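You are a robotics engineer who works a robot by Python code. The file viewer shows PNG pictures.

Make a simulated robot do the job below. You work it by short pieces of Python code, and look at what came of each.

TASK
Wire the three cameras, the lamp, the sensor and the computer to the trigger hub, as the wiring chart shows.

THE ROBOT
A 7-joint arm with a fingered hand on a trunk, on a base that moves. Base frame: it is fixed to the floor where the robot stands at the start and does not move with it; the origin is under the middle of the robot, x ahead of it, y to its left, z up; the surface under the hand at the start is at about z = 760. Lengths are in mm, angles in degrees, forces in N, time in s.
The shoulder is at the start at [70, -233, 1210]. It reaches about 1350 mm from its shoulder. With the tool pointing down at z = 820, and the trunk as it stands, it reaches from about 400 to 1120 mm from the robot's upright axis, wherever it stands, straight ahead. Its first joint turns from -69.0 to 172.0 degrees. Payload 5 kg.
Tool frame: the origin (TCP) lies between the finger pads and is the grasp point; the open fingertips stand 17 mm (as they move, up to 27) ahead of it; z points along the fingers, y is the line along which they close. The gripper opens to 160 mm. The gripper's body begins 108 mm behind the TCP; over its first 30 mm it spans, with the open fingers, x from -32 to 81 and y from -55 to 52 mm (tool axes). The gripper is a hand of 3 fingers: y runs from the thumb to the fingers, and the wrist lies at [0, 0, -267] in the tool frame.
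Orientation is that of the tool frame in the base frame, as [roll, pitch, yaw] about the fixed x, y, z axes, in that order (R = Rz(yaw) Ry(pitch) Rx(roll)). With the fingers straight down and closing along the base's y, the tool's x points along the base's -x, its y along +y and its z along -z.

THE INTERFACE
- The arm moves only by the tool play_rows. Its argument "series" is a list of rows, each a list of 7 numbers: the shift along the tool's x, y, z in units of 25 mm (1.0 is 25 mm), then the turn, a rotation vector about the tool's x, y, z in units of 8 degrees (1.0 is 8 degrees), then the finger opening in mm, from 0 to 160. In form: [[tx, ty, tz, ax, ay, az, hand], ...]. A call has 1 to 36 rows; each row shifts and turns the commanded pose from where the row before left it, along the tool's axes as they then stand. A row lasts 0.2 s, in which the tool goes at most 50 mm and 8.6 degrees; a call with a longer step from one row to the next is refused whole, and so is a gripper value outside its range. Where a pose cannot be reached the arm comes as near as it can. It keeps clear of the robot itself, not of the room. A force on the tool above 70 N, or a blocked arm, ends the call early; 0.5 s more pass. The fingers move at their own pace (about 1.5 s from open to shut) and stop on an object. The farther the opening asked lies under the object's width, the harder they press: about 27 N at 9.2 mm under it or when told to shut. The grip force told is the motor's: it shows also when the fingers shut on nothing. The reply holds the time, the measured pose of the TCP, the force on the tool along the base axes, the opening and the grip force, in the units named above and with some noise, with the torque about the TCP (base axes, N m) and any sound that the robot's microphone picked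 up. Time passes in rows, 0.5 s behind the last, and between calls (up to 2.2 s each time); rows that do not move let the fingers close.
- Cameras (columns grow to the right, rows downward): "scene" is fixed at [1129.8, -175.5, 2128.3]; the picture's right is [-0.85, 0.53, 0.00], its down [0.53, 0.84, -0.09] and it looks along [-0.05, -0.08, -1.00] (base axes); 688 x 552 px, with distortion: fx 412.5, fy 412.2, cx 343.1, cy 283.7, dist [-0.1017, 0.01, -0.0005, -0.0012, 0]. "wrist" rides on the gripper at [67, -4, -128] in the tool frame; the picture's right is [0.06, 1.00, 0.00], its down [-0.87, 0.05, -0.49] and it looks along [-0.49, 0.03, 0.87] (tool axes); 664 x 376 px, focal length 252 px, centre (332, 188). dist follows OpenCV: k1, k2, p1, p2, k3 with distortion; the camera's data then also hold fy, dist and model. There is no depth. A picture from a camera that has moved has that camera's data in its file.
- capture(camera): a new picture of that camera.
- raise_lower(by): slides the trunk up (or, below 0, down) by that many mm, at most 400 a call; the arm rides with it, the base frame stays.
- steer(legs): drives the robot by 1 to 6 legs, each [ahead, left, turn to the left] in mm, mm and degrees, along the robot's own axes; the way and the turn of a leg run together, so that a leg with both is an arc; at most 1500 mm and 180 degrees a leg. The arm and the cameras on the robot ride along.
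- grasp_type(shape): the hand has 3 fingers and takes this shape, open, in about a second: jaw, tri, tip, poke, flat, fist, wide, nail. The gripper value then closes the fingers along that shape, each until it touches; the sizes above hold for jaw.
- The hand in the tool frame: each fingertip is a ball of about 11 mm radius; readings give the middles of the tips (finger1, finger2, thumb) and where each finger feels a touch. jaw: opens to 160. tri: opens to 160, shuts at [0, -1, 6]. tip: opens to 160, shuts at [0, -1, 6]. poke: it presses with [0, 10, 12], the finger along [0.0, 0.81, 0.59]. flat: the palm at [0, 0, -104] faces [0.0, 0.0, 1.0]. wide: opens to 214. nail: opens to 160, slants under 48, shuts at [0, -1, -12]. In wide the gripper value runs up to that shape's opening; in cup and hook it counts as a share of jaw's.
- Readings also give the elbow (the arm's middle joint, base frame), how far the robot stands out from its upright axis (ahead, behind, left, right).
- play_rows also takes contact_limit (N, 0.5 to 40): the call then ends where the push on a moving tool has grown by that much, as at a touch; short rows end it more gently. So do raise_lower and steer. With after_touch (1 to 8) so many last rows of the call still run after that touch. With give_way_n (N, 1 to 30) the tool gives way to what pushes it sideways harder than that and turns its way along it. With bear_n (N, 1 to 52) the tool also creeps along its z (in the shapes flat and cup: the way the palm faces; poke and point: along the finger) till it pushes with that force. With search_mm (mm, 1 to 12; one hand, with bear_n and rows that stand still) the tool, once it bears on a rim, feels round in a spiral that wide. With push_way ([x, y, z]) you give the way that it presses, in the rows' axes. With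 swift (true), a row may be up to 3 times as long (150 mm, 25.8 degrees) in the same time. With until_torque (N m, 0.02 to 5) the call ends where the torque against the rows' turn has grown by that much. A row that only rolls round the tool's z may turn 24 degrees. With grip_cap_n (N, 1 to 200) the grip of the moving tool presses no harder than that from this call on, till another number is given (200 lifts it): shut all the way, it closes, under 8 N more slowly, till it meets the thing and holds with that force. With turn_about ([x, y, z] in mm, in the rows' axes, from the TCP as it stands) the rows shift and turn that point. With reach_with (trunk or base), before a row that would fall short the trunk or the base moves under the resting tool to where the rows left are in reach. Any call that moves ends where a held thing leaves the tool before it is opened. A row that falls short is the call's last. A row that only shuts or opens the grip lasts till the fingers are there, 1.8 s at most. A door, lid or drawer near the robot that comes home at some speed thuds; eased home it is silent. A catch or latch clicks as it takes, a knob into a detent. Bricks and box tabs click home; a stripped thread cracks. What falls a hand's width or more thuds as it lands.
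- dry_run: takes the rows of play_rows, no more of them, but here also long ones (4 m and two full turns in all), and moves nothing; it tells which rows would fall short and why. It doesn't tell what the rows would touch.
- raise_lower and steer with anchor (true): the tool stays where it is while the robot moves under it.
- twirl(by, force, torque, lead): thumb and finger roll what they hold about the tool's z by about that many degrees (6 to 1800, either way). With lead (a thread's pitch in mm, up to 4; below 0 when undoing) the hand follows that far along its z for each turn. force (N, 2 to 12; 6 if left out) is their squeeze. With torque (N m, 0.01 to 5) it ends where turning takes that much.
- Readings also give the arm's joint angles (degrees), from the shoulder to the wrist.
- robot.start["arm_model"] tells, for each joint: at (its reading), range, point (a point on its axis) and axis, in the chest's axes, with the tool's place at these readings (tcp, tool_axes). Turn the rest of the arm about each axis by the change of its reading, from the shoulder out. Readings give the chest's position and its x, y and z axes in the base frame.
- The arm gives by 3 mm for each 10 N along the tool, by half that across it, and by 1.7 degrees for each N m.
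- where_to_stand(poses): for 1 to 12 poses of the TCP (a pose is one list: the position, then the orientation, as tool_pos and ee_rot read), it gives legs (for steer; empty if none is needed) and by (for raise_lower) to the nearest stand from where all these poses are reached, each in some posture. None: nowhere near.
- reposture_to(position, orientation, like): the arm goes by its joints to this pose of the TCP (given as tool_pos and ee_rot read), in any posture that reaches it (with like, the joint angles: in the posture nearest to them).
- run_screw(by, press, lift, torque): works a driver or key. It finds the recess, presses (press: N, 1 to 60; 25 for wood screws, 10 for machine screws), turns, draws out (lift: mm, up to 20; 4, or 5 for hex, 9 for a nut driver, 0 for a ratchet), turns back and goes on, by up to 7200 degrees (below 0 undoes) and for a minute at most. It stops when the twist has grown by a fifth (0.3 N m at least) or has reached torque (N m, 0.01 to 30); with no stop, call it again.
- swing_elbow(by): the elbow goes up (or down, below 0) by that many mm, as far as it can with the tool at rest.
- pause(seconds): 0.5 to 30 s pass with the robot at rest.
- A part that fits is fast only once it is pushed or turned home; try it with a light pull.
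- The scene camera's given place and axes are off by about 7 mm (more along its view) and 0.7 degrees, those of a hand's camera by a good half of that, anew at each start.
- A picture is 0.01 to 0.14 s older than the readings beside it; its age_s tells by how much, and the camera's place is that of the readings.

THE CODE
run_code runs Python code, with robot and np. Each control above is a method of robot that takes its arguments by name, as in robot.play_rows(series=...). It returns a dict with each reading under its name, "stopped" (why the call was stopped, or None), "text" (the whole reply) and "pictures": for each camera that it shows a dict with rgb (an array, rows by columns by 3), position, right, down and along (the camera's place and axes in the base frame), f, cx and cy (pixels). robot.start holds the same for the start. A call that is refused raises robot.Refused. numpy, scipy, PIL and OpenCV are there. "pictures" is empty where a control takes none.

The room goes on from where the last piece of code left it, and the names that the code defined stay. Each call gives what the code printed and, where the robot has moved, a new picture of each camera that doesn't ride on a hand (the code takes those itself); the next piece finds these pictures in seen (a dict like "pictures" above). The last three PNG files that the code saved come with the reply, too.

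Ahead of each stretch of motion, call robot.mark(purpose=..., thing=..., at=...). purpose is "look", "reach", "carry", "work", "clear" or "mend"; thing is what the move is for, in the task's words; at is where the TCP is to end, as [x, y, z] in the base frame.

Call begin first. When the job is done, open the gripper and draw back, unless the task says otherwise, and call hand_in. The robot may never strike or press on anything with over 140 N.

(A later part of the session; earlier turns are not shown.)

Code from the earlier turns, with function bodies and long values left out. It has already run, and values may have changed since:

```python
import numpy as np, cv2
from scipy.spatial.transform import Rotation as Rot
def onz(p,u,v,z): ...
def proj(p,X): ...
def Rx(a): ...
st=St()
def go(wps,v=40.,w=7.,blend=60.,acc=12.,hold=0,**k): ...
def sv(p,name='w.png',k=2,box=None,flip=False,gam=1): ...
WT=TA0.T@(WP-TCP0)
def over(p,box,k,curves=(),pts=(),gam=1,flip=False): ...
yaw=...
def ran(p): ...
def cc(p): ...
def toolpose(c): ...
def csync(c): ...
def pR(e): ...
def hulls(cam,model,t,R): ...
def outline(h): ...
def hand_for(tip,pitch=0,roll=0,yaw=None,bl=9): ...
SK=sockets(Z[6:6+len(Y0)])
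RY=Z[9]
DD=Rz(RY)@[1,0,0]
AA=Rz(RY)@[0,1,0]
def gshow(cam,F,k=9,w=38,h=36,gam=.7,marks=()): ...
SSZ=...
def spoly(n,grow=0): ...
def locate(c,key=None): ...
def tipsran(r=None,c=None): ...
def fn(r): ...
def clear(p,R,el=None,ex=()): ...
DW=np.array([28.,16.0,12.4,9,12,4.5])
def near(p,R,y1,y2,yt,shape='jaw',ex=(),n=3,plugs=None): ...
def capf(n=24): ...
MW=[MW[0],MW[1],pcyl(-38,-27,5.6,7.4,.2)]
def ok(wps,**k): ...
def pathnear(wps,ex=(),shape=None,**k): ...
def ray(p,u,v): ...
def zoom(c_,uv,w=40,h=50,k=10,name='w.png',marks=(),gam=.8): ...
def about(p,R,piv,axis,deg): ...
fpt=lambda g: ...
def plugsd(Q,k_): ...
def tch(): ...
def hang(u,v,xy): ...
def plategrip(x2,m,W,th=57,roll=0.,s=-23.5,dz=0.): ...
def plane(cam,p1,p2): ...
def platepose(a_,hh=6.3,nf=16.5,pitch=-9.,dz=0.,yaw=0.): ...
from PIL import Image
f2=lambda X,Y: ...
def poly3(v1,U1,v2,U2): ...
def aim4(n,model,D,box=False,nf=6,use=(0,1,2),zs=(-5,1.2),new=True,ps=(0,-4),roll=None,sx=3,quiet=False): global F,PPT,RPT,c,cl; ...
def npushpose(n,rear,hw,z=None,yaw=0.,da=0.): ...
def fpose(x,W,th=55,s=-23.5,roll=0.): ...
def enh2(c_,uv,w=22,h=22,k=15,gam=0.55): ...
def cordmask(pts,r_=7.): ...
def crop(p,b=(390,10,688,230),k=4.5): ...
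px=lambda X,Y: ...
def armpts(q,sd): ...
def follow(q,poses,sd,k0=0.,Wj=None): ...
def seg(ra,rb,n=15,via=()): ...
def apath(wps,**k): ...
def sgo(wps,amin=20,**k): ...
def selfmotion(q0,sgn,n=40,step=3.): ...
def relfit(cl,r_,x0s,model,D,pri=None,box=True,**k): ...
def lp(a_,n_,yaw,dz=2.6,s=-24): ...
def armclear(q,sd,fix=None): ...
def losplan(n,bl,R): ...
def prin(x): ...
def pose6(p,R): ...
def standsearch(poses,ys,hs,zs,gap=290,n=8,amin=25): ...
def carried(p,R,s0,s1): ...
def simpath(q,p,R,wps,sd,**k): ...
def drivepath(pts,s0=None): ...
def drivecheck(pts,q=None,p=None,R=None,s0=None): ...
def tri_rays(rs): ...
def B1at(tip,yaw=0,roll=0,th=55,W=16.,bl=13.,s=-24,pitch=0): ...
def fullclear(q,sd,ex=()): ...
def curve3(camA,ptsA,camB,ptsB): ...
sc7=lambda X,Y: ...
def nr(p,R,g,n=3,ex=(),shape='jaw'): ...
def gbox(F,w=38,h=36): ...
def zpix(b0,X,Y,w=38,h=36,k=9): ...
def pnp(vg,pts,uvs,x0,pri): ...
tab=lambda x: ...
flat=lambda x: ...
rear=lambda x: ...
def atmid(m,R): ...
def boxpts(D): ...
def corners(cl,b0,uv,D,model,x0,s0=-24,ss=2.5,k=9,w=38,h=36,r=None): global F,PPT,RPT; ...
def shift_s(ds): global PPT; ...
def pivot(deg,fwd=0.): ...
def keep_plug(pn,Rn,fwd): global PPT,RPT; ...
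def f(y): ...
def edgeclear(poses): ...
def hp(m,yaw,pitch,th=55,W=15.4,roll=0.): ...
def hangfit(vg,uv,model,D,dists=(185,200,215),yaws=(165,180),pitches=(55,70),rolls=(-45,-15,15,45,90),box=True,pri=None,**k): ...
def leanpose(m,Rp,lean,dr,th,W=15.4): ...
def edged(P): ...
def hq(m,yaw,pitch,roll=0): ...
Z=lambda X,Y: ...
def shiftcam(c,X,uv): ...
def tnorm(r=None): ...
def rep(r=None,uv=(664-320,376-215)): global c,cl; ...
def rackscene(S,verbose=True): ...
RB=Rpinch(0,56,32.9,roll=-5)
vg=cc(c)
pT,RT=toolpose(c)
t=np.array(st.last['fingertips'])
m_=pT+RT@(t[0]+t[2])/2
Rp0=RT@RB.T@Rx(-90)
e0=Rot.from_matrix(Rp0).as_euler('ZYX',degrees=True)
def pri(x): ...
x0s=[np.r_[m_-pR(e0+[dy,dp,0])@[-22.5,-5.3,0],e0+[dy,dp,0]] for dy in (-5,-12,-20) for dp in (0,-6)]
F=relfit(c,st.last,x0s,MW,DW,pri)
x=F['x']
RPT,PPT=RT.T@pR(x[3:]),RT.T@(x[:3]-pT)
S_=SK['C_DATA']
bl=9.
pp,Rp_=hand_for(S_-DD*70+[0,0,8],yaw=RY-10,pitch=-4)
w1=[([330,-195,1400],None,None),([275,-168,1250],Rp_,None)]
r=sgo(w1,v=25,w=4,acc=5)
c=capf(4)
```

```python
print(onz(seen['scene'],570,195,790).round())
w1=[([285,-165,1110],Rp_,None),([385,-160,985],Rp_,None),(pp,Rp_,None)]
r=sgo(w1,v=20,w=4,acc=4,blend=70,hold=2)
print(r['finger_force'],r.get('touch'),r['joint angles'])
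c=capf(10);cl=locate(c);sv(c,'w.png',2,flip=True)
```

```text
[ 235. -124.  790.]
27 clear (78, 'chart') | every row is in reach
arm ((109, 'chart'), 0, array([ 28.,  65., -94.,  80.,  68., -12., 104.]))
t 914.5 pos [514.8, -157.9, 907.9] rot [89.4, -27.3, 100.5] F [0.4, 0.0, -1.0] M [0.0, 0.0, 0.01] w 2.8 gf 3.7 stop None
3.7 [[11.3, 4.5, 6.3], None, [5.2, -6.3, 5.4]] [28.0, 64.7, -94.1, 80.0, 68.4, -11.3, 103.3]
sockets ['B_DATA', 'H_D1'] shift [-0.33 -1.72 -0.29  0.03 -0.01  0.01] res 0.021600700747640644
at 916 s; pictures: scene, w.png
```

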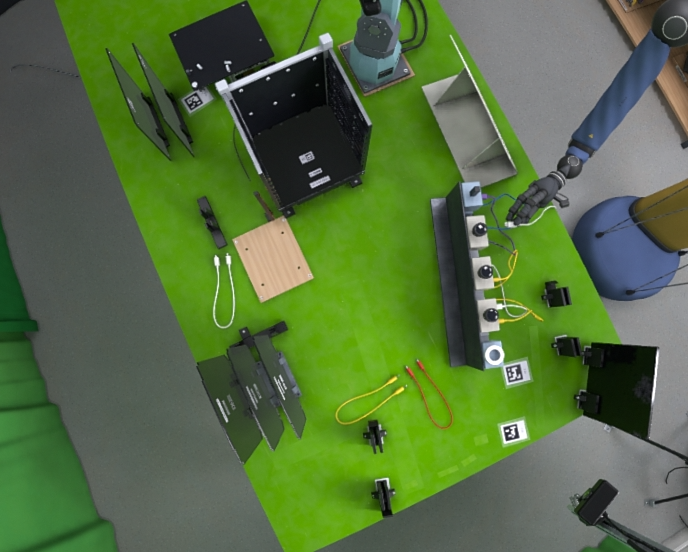

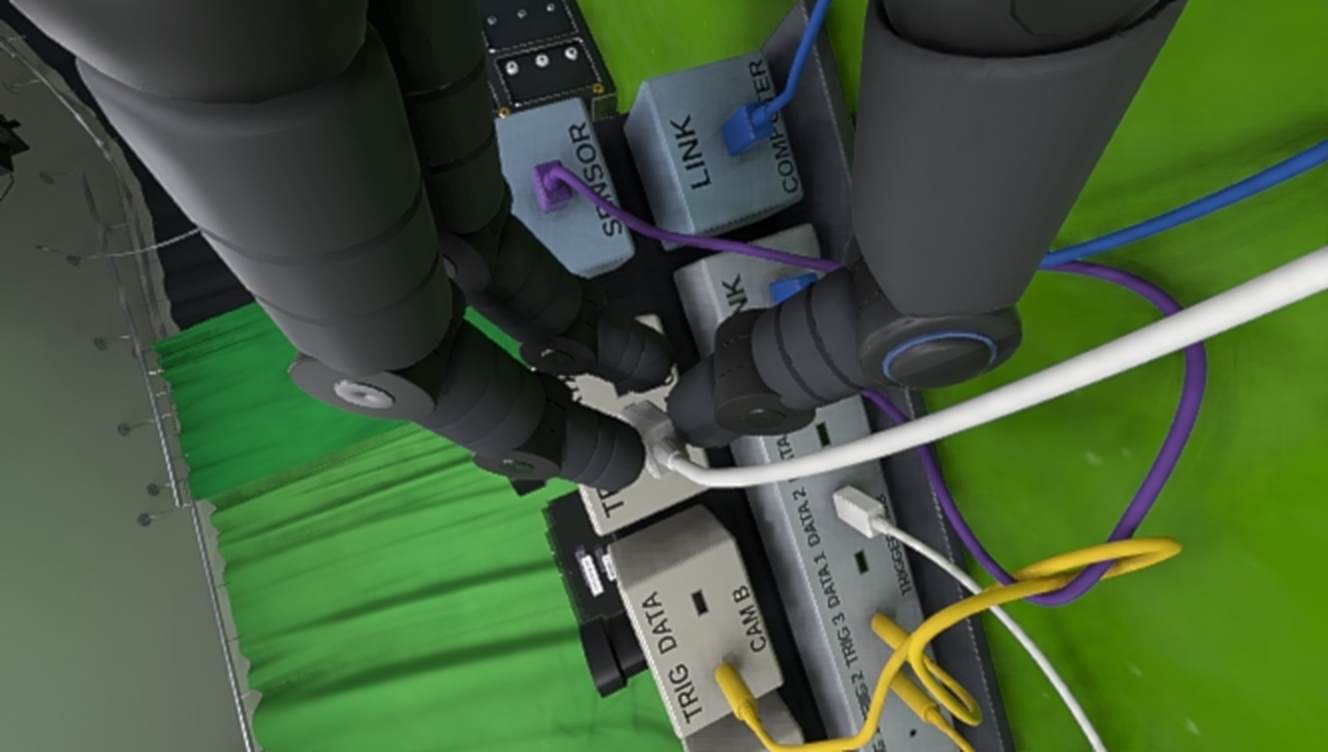

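```python
c=capf(20);cl=locate(c);vg=cc(cl);pT,RT=toolpose(cl)
x0=np.r_[pT+RT@PPT,Rot.from_matrix(RT@RPT).as_euler('ZYX',degrees=True)]
b0_=(664-325-30,376-218-30);box=(b0_[0],b0_[1],b0_[0]+60,b0_[1]+60)
a_=over(vg,box,12,gam=1.)[::-1,::-1];b_=over(vg,box,12,[outline(q) for q in hulls(vg,MW,x0[:3],pR(x0[3:]))],proj(vg,spoly('C_DATA'))[:-1],gam=1.)[::-1,::-1]
Image.fromarray(np.hstack([a_,b_])).save('w.png');print(ran(x0[:3]),x0[3:]-[RY,0,0],SSZ['C_DATA'],st.last['fingertips'])
```

```text
sockets ['B_DATA', 'H_D1'] shift [-0.33 -1.7  -0.29  0.03 -0.01  0.01] res 0.0243558342096577
[-145.64   78.72  914.17] [-9.87 -4.04  0.14] (13.2, 5.6) [[15.5, 12.2, 6.3], [-15.7, 6.4, 5.4], [-0.4, -14.3, 4.5]]
at 916 s; pictures: w.png
```

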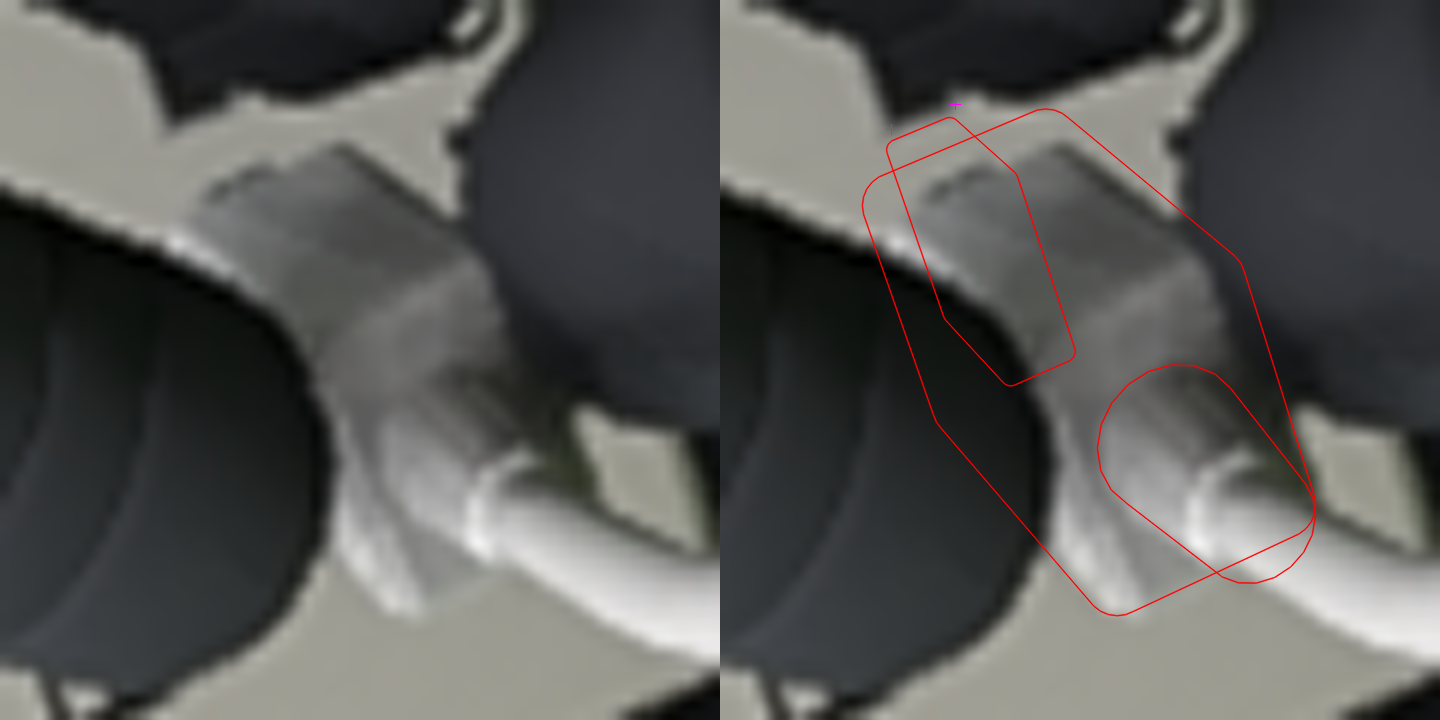

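```python
hw,hh=7.65,5.85
pts=[(-.3,-hw,hh),(-.3,-hw,-hh),(-28,-hw,hh),(-28,-hw,-hh),(-28,hw,hh),(9,-6,0),(-38,0,0)]
uvs=[(174,232),(343,147),(320,350),(486,258),(416,610),(238,178),(520,512)]
t=np.array(st.last['fingertips']);m_=pT+RT@(t[0]+t[2])/2
for s0,ss in ((-22.5,1.),(-22.5,4.)):
    def pri(x):
        o=pR(x[3:]).T@(m_-x[:3]);return [(o[0]-s0)/ss]
    x=pnp(vg,pts,[zpix(b0_,*u,w=30,h=30,k=12) for u in uvs],x0,pri)
    print('balls',[(pR(x[3:]).T@(pT+RT@np.array(q)-x[:3])).round(1).tolist() for q in t],'tip',ran(x[:3]+pR(x[3:])@[9,0,0])-ran(S_))
    if ss==1:xa=x
b_=over(vg,box,12,[outline(q) for q in hulls(vg,MW,xa[:3],pR(xa[3:]))],proj(vg,spoly('C_DATA'))[:-1],gam=1.)[::-1,::-1]
Image.fromarray(np.hstack([a_,b_])).save('w.png')
```

```text
res 5.93 [-142.02   75.3   912.5 ] [-4.04 -2.11 -4.42]
balls [[-26.5, -5.8, 14.7], [-11.4, -23.6, -6.7], [-27.5, -5.9, -16.2]] tip [ 4.53 66.33  6.35]
res 3.73 [-139.64   64.33  911.26] [-6.   -2.82 -4.32]
balls [[-36.8, -10.3, 16.5], [-21.2, -27.6, -5.1], [-38.0, -10.5, -14.4]] tip [ 6.61 55.39  5.21]
at 916 s; pictures: w.png
```

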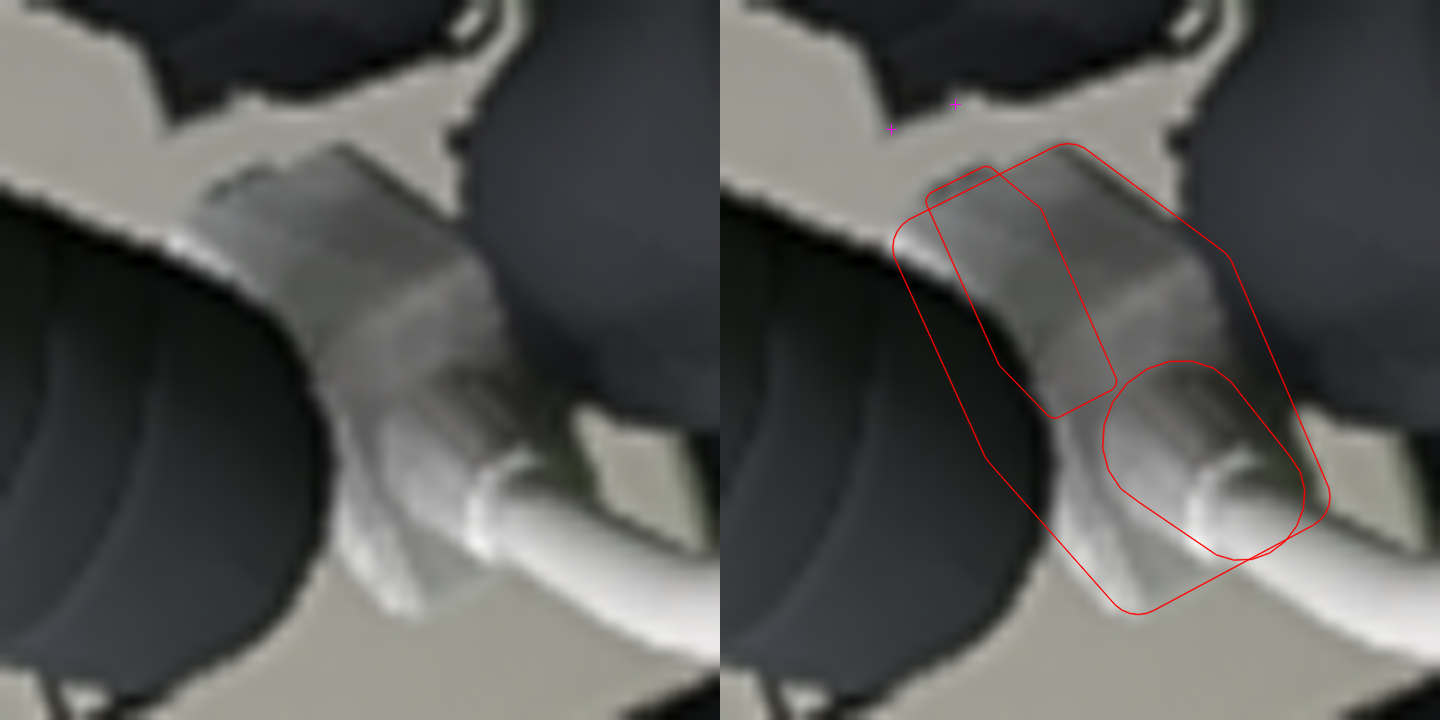

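```python
RPT,PPT=RT.T@pR(xa[3:]),RT.T@(xa[:3]-pT);csync(cl)
pe,Re=hand_for(S_-DD*5,yaw=RY-3,pitch=-1.5)
print(near(pe,Re,13,6,-14,n=4),clear(pe,Re,ex=('rack',)))
r=sgo([(pe-DD*20,Re,None),(pe,Re,None)],v=10,w=3,acc=3,blend=15,hold=2,amin=15)
def look2(n=None,w=30,h=30,k=12,uv=(664-325,376-218),gam=1.,model=None,nf=16):
    global c,cl,vg,pT,RT,x0,b0_,box,a_
    c=capf(nf);cl=locate(c);vg=cc(cl);pT,RT=toolpose(cl);model=MW if model is None else model
    x0=np.r_[pT+RT@PPT,Rot.from_matrix(RT@RPT).as_euler('ZYX',degrees=True)]
    b0_=(uv[0]-w,uv[1]-h);box=(b0_[0],b0_[1],b0_[0]+2*w,b0_[1]+2*h)
    mk=() if n is None else (proj(vg,spoly(n))[:-1] if len(SSZ[n])>1 else proj(vg,SK[n]))
    a_=over(vg,box,k,gam=gam)[::-1,::-1];b_=over(vg,box,k,[outline(q) for q in hulls(vg,model,x0[:3],pR(x0[3:]))],mk,gam=gam)[::-1,::-1]
    Image.fromarray(np.hstack([a_,b_])).save('f.png');sv(c,'w.png',2,flip=True)
    print('F',fn(st.last).round(1),'gf',st.last['finger_force'],'ypr',(x0[3:]-[RY,0,0]).round(1),'tip',(ran(x0[:3]+pR(x0[3:])@[bl,0,0])-ran(S_)).round(1),tnorm())
look2('C_DATA')
```

```text
[(16.8, 'tops', 'f20.0'), (23.0, 'OUT', 'f21.75'), (39.7, 'chart', 'wrist'), (43.1, 'chartbase', 'wrist')] (36, 'chart')
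9 clear (36, 'chart') | every row is in reach
arm ((42, 'chart'), 16, array([ 29.,  61., -92.,  69.,  66.,  -7., 115.]))
t 918.2 pos [568.3, -188.0, 901.1] rot [86.7, -30.9, 102.8] F [-1.9, -0.3, 0.1] M [0.02, 0.0, 0.0] w 2.8 gf 3.9 stop None
sockets ['B_DATA', 'C_TRIG', 'H_D1'] shift [-0.55 -1.96  0.16  0.02 -0.    0.02] res 0.02876048209691362
F [-0.1  0.3 -0.6] gf 3.9 ypr [-3.2 -1.4 -0.2] tip [ 0.4  5.1 -0.3] [[0.2, 0.3, -9.3], None, [-1.1, -0.4, 8.8]]
at 919 s; pictures: scene, f.png, w.png
```

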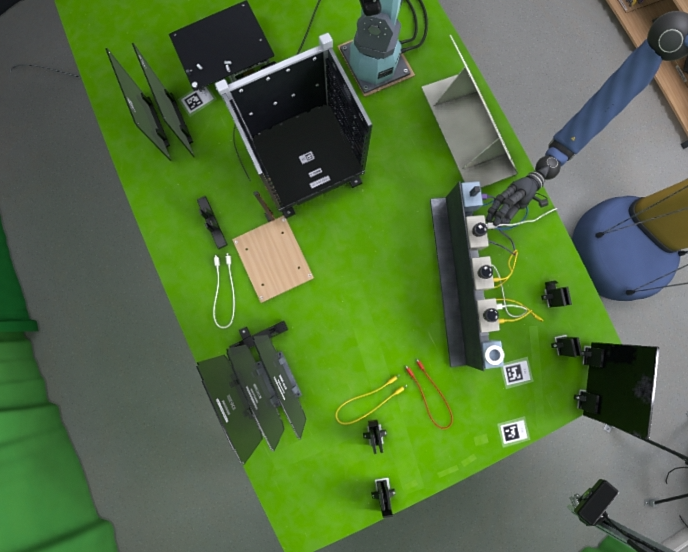

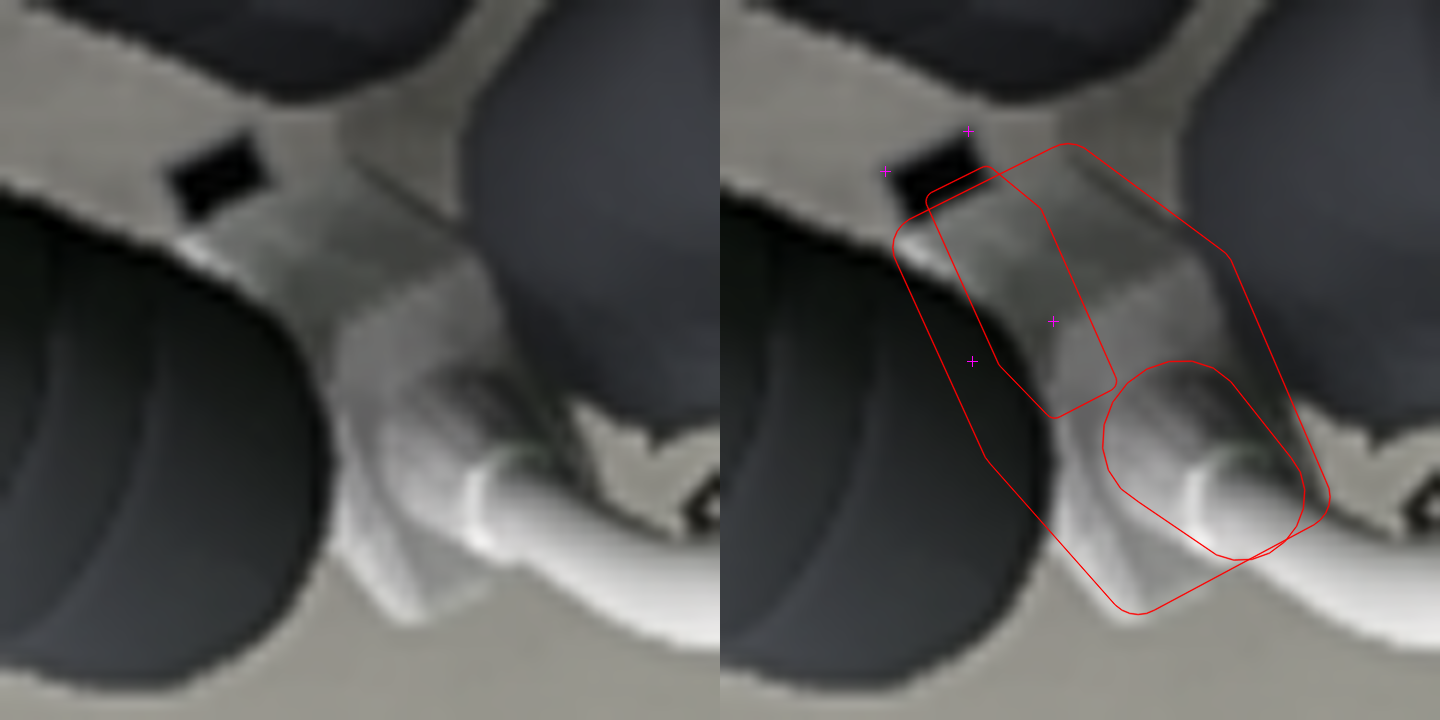

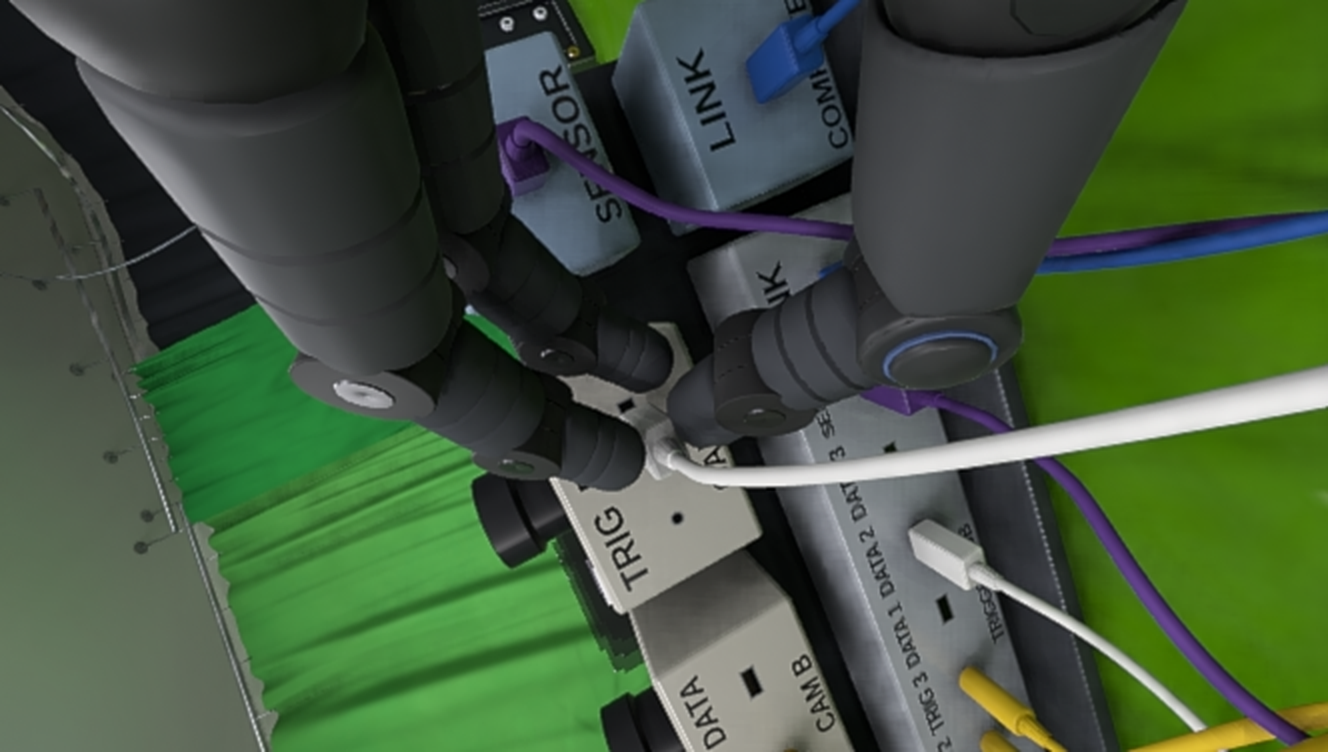

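```python
pts=[(-.3,-hw,hh),(-.3,-hw,-hh),(-28,-hw,hh),(-28,-hw,-hh),(-28,hw,hh),(-38,0,0)]
uvs=[(178,244),(352,157),(320,350),(488,258),(414,620),(520,512)]
t=np.array(st.last['fingertips']);m_=pT+RT@(t[0]+t[2])/2
def pri(x):
    o=pR(x[3:]).T@(m_-x[:3]);return [(o[0]+25.5)/0.3]
xa=pnp(vg,pts,[zpix(b0_,*u,w=30,h=30,k=12) for u in uvs],x0,pri)
print('balls',[(pR(xa[3:]).T@(pT+RT@np.array(q)-xa[:3])).round(1).tolist() for q in t],'tip',ran(xa[:3]+pR(xa[3:])@[9,0,0])-ran(S_))
RPT,PPT=RT.T@pR(xa[3:]),RT.T@(xa[:3]-pT);csync(cl)
pe,Re=hand_for(S_+DD*3,yaw=RY-1.5,pitch=-1.,roll=xa[5]*0.5);print(near(pe,Re,13,6,-14,n=3))
robot.mark(purpose='work',thing='white lead, plug into CAM C DATA',at=[float(v) for v in pe])
r=go([(pe-DD*6,Re,None),(pe,Re,None)],v=2,w=1,acc=1,blend=1,hold=2,quiet=True);look2('C_DATA')
```

```text
res 6.01 [-145.83   15.49  906.22] [-1.67 -1.52  0.62]
balls [[-25.2, -5.2, 14.5], [-10.6, -23.8, -6.7], [-26.5, -4.6, -15.5]] tip [ 1.09  6.5  -0.02]
[(7.4, 'tops', 'f20.0'), (17.5, 'OUT', 'f21.75'), (35.0, 'chart', 'wrist')]
sockets ['B_DATA', 'C_TRIG', 'H_D1'] shift [-0.65 -2.97  0.05  0.03 -0.    0.05] res 0.06092731321490419
F [-0.2  1.3 -0.4] gf 3.8 ypr [-1.6 -1.   0.6] tip [-0.4 -3.8 -0.1] [[0.2, -1.0, -8.0], None, [0.9, 0.5, 9.0]]
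at 922 s; pictures: scene, f.png, w.png
```

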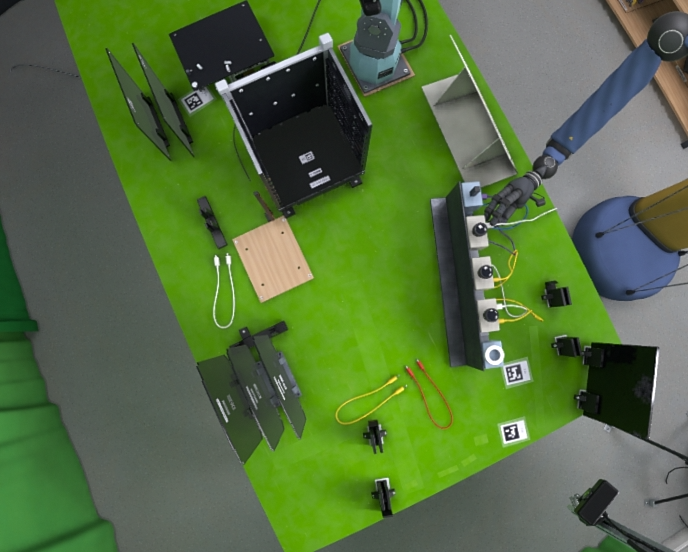

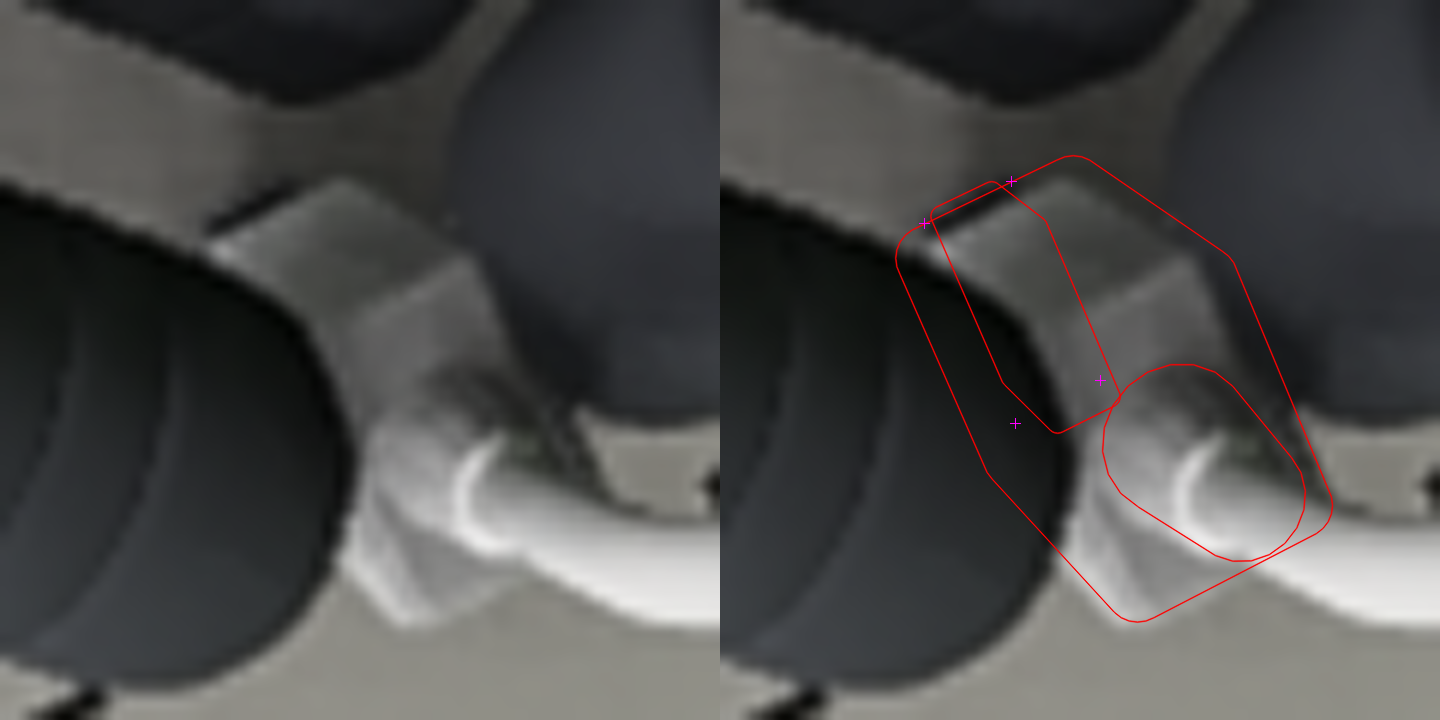

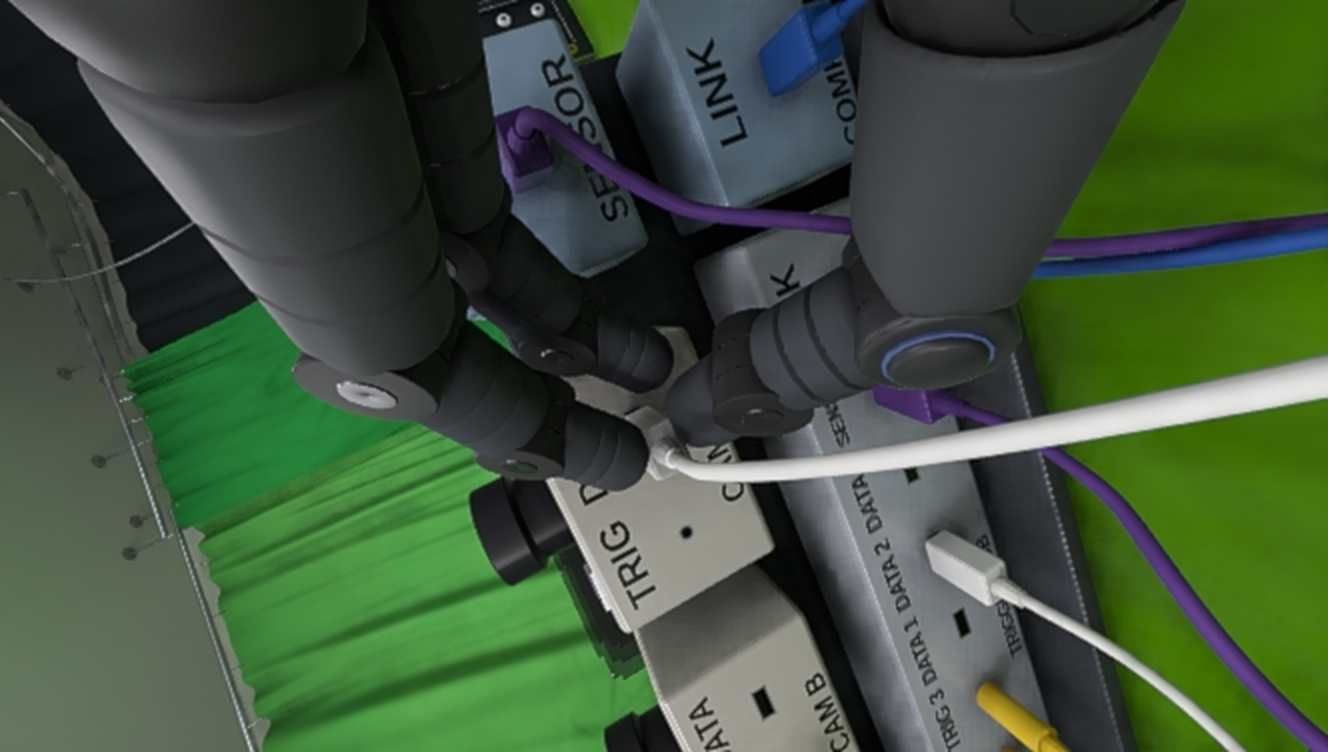

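```python
def onn(vg,uv,n):
    o,d=ray(vg,*uv);o_=ran(o);d_=np.array([d@AA,-d@DD,d[2]]);return o_+d_*(n-o_[1])/d_[1]
for nm,u in (('front-bottom-right',(345,181)),('edge pt',(215,241)),('sock tr',(208,228)),('sock br',(290,185))):
    print(nm,[(onn(vg,zpix(b0_,*u,w=30,h=30,k=12),n)-ran(S_)).round(1).tolist() for n in ((0,) if 'sock' in nm else (4,6.5,9))])
for nm,u in (('rear-top-left',(412,627)),('rear-bottom-right',(478,257)),('relief',(510,505))):
    print(nm,[(onn(vg,zpix(b0_,*u,w=30,h=30,k=12),n+(38 if nm=='relief' else 28))-ran(S_)).round(1).tolist() for n in (4,6.5,9)])
print(tipsran(c=cl)-ran(S_),st.last['fingertips'],ran(vg['position'])-ran(S_))
```

```text
front-bottom-right [[-6.2, 4.0, -5.1], [-6.8, 6.5, -4.7], [-7.5, 9.0, -4.3]]
edge pt [[-6.4, 4.0, 3.1], [-7.0, 6.5, 3.3], [-7.6, 9.0, 3.6]]
sock tr [[-6.3, -0.0, 2.7]]
sock br [[-6.4, -0.0, -2.6]]
rear-top-left [[8.1, 32.0, 4.9], [7.1, 34.5, 5.2], [6.1, 37.0, 5.4]]
rear-bottom-right [[-7.0, 32.0, -5.3], [-7.7, 34.5, -4.9], [-8.5, 37.0, -4.4]]
relief [[1.1, 42.0, -0.3], [0.1, 44.5, 0.1], [-0.8, 47.0, 0.4]]
[[ -4.99  31.14  13.21]
 [-23.57  16.32  -7.39]
 [ -5.17  30.85 -16.59]] [[15.3, 11.7, 5.9], [-15.7, 6.4, 5.4], [-0.4, -13.6, 4.8]] [-47.63 169.12  19.38]
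at 922 s; pictures: none, as the robot has not moved
```

```python
r=go([(st.p+[0,0,-0.6],None,None),(st.p+DD*2+[0,0,-0.6],None,None)],v=1,acc=1,blend=.1,hold=3,quiet=True);look2('C_DATA');print(tipsran(c=cl)-ran(S_))
```

```text
sockets ['B_DATA', 'C_TRIG', 'H_D1'] shift [ 0.4  -0.48  0.19  0.02  0.02  0.03] res 0.02700600928835684
F [-0.6  2.9 -0.2] gf 9.6 ypr [-1.6 -1.   0.6] tip [-0.7 -5.4 -0.7] [[-0.3, -0.1, -7.3], None, [2.1, -0.6, 8.5]]
[[ -5.26  29.54  12.66]
 [-22.82  16.29  -9.93]
 [ -6.68  30.12 -16.06]]
at 924 s; pictures: scene, f.png, w.png
```

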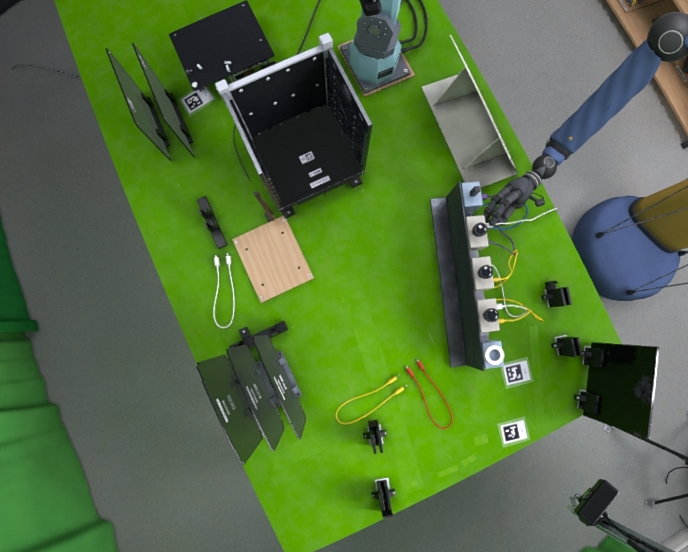

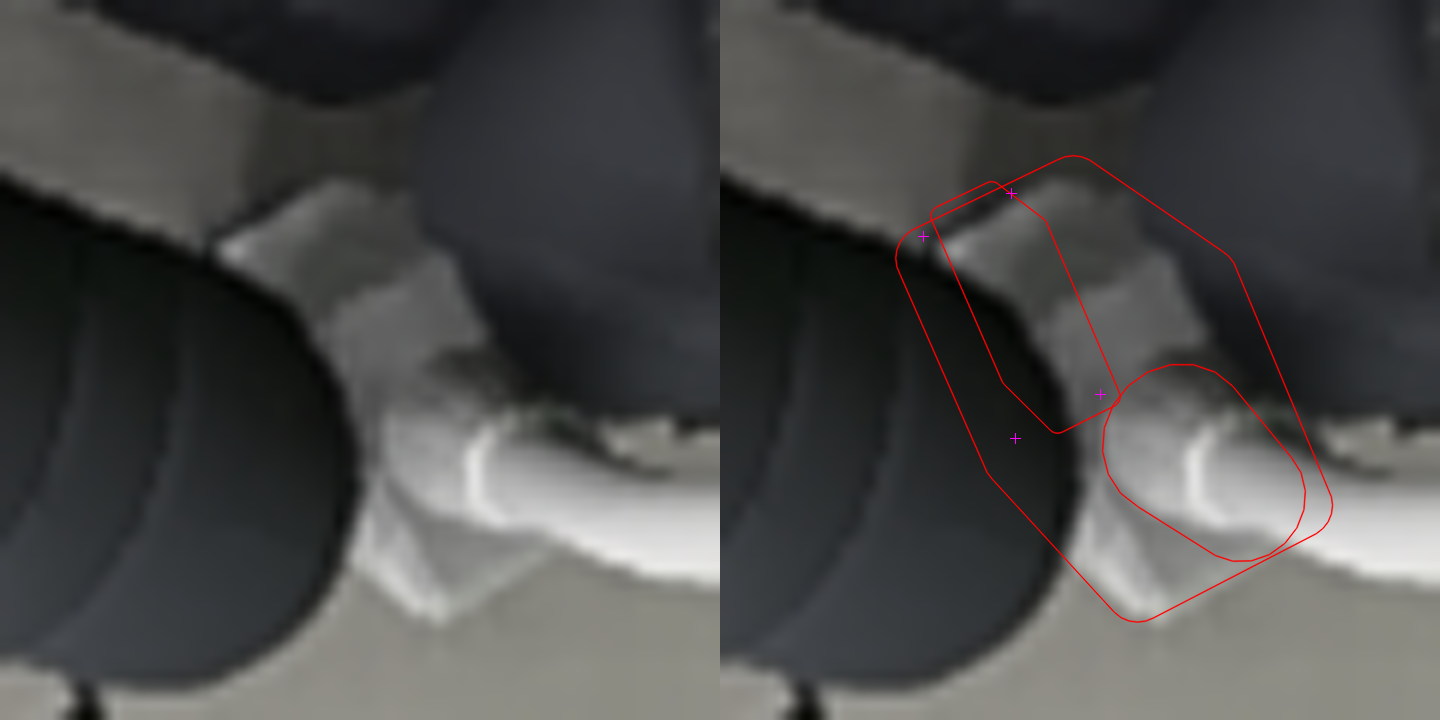

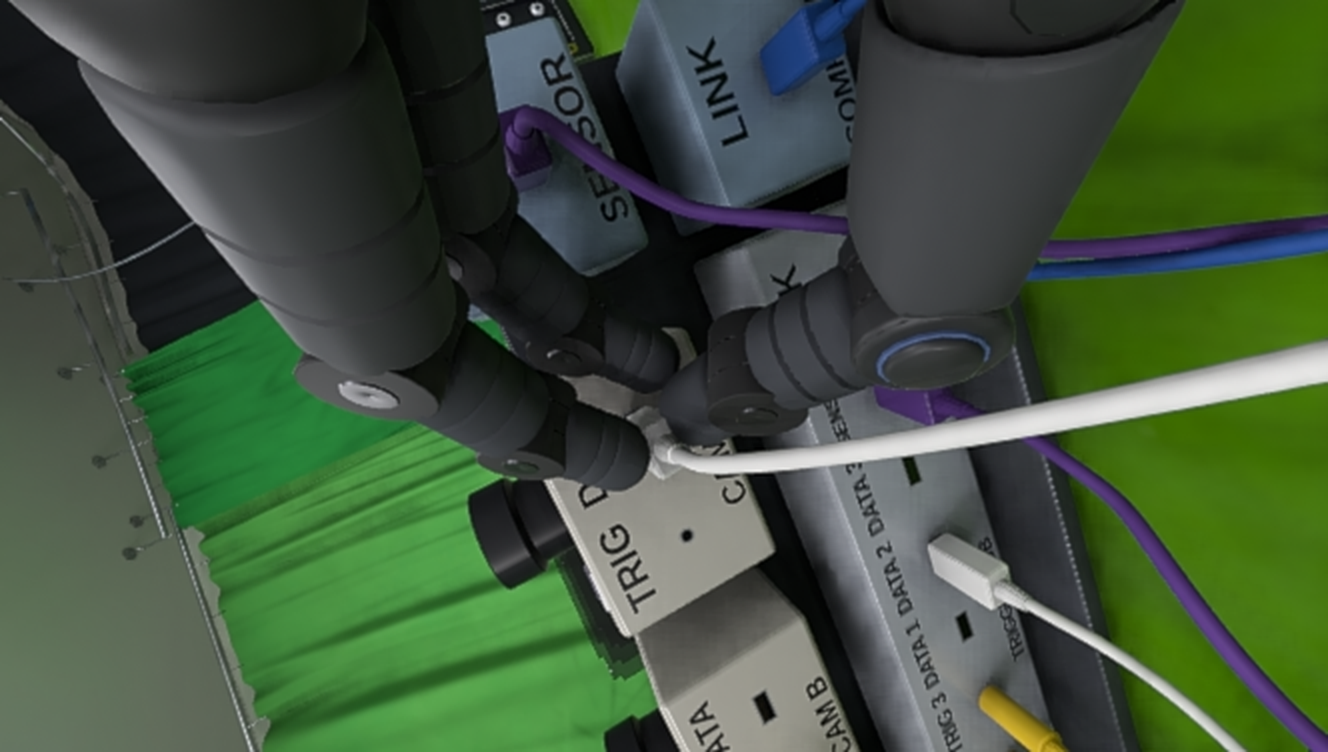

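```python
look2('C_DATA',gam=.8);print(st.last['text'][:420])
```

```text
sockets ['B_DATA', 'C_TRIG', 'H_D1'] shift [ 0.4  -0.49  0.19  0.01  0.02  0.03] res 0.027701838820348712
F [-0.6  2.9 -0.2] gf 9.6 ypr [-1.6 -1.   0.6] tip [-0.7 -5.4 -0.7] [[-0.3, -0.1, -7.3], None, [2.1, -0.6, 8.5]]
time_s: 923.6
tool_pos: [577.6, -196.2, 900.1]
ee_rot: [87.3, -31.2, 102.7]
wrist_force: [-2.8, 0.9, -0.9]
mean force: [-2.85, 0.73, -0.17]
moment: [-0.04, -0.02, 0.03]
width: 0.8
finger_force: 9.6
shape: jaw
fingertips: [[15.3, 11.7, 5.9], [-15.2, 3.8, 4.7], [-0.2, -12.4, 3.4]]
touch: [[11.3, 5.6, 5.5], -, [5.2, -5.8, 5.5]]
joint angles: [29.8, 61.2, -92.5, 67.1, 65.3, -6.3, 115.8]
elbow: [33.3, -323.2, 1265.6]
join
at 924 s; pictures: f.png, w.png
```

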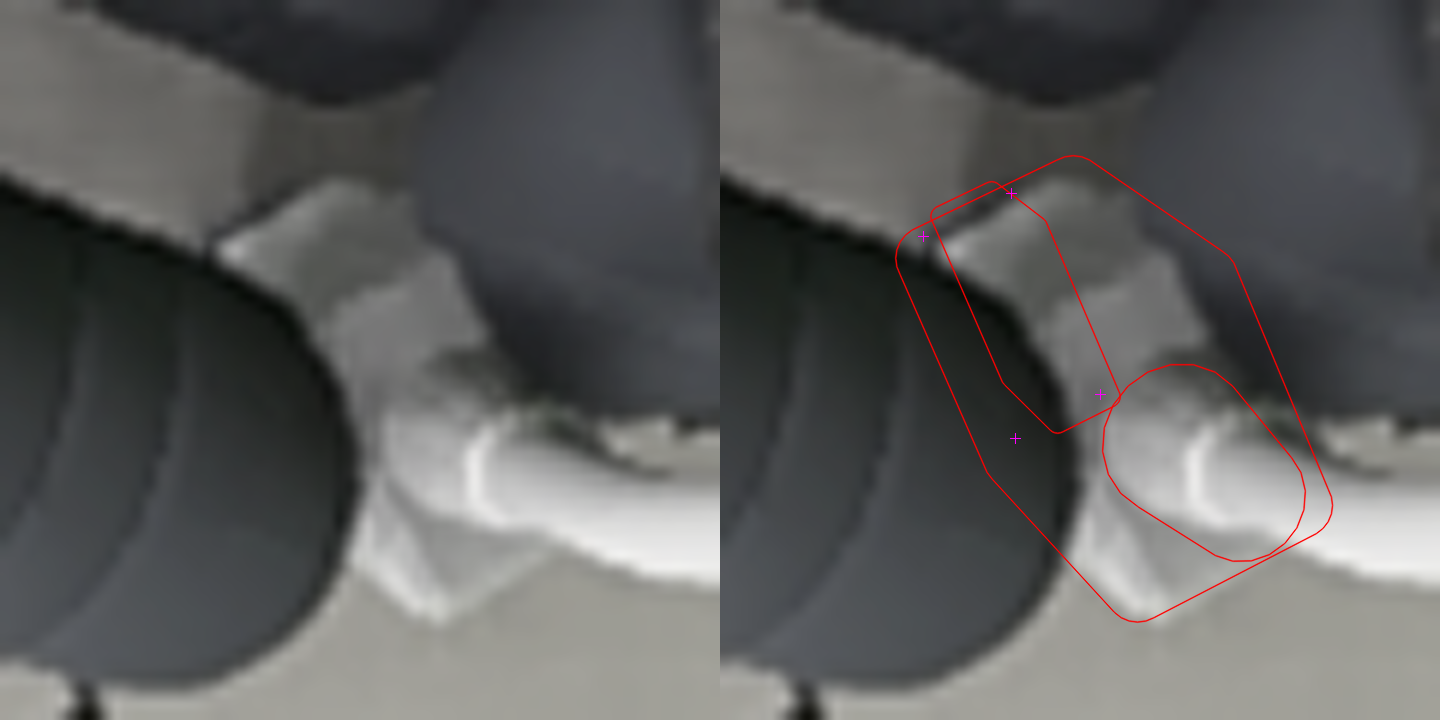

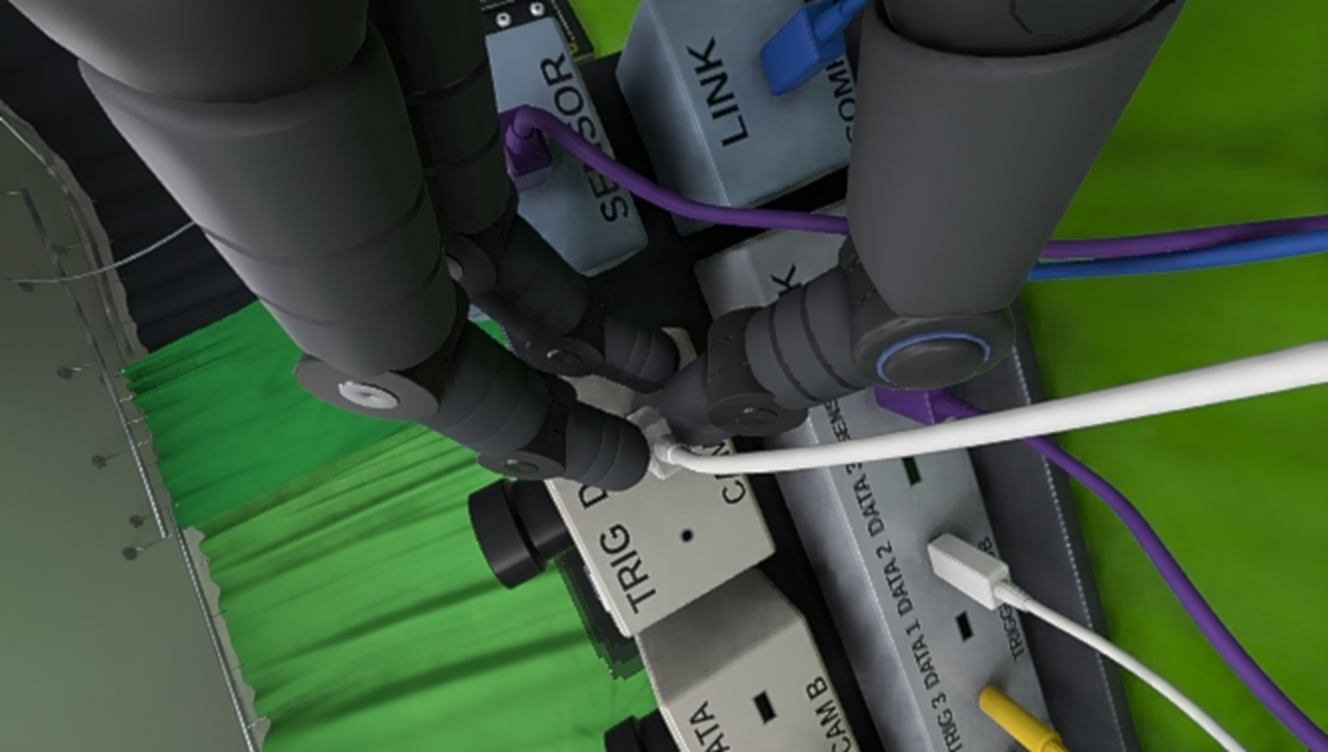

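```python
for u1,u2,n in (((440,620),(545,550),35),((215,245),(320,182),7),((335,305),(445,252),35)):
    A_,B_=[onn(vg,zpix(b0_,*u,w=30,h=30,k=12),n)-ran(S_) for u in (u1,u2)];print(A_.round(1),B_.round(1),np.degrees(np.arctan2(B_[0]-A_[0],A_[2]-B_[2])).round(1))
csync(cl)
p1,R1=about(st.p,st.R,S_,DD,5.5)
r=go([(p1-DD*0.3,R1,None)],v=1,w=1.5,acc=1,hold=3,quiet=True);look2('C_DATA',gam=.8);print(tipsran(c=cl)-ran(S_))
```

```text
[ 6.3 35.   3.5] [ 5.7 35.  -2.4] -6.4
[-7.6  7.   3.1] [-8.2  7.  -3.6] -5.0
[-9.6 35.   2. ] [-9.5 35.  -3.7] 0.8
sockets [] shift [0. 0. 0. 0. 0. 0.] res None
F [-0.6  2.  -0.1] gf 8.6 ypr [-1.6 -0.7  5.9] tip [-2.6 -7.2 -1.5] [[0.9, -0.6, -7.3], None, [-0.0, -1.2, 8.0]]
[[ -8.44  27.72  11.44]
 [-23.76  15.89 -13.02]
 [ -7.21  28.36 -17.29]]
at 925 s; pictures: scene, f.png, w.png
```

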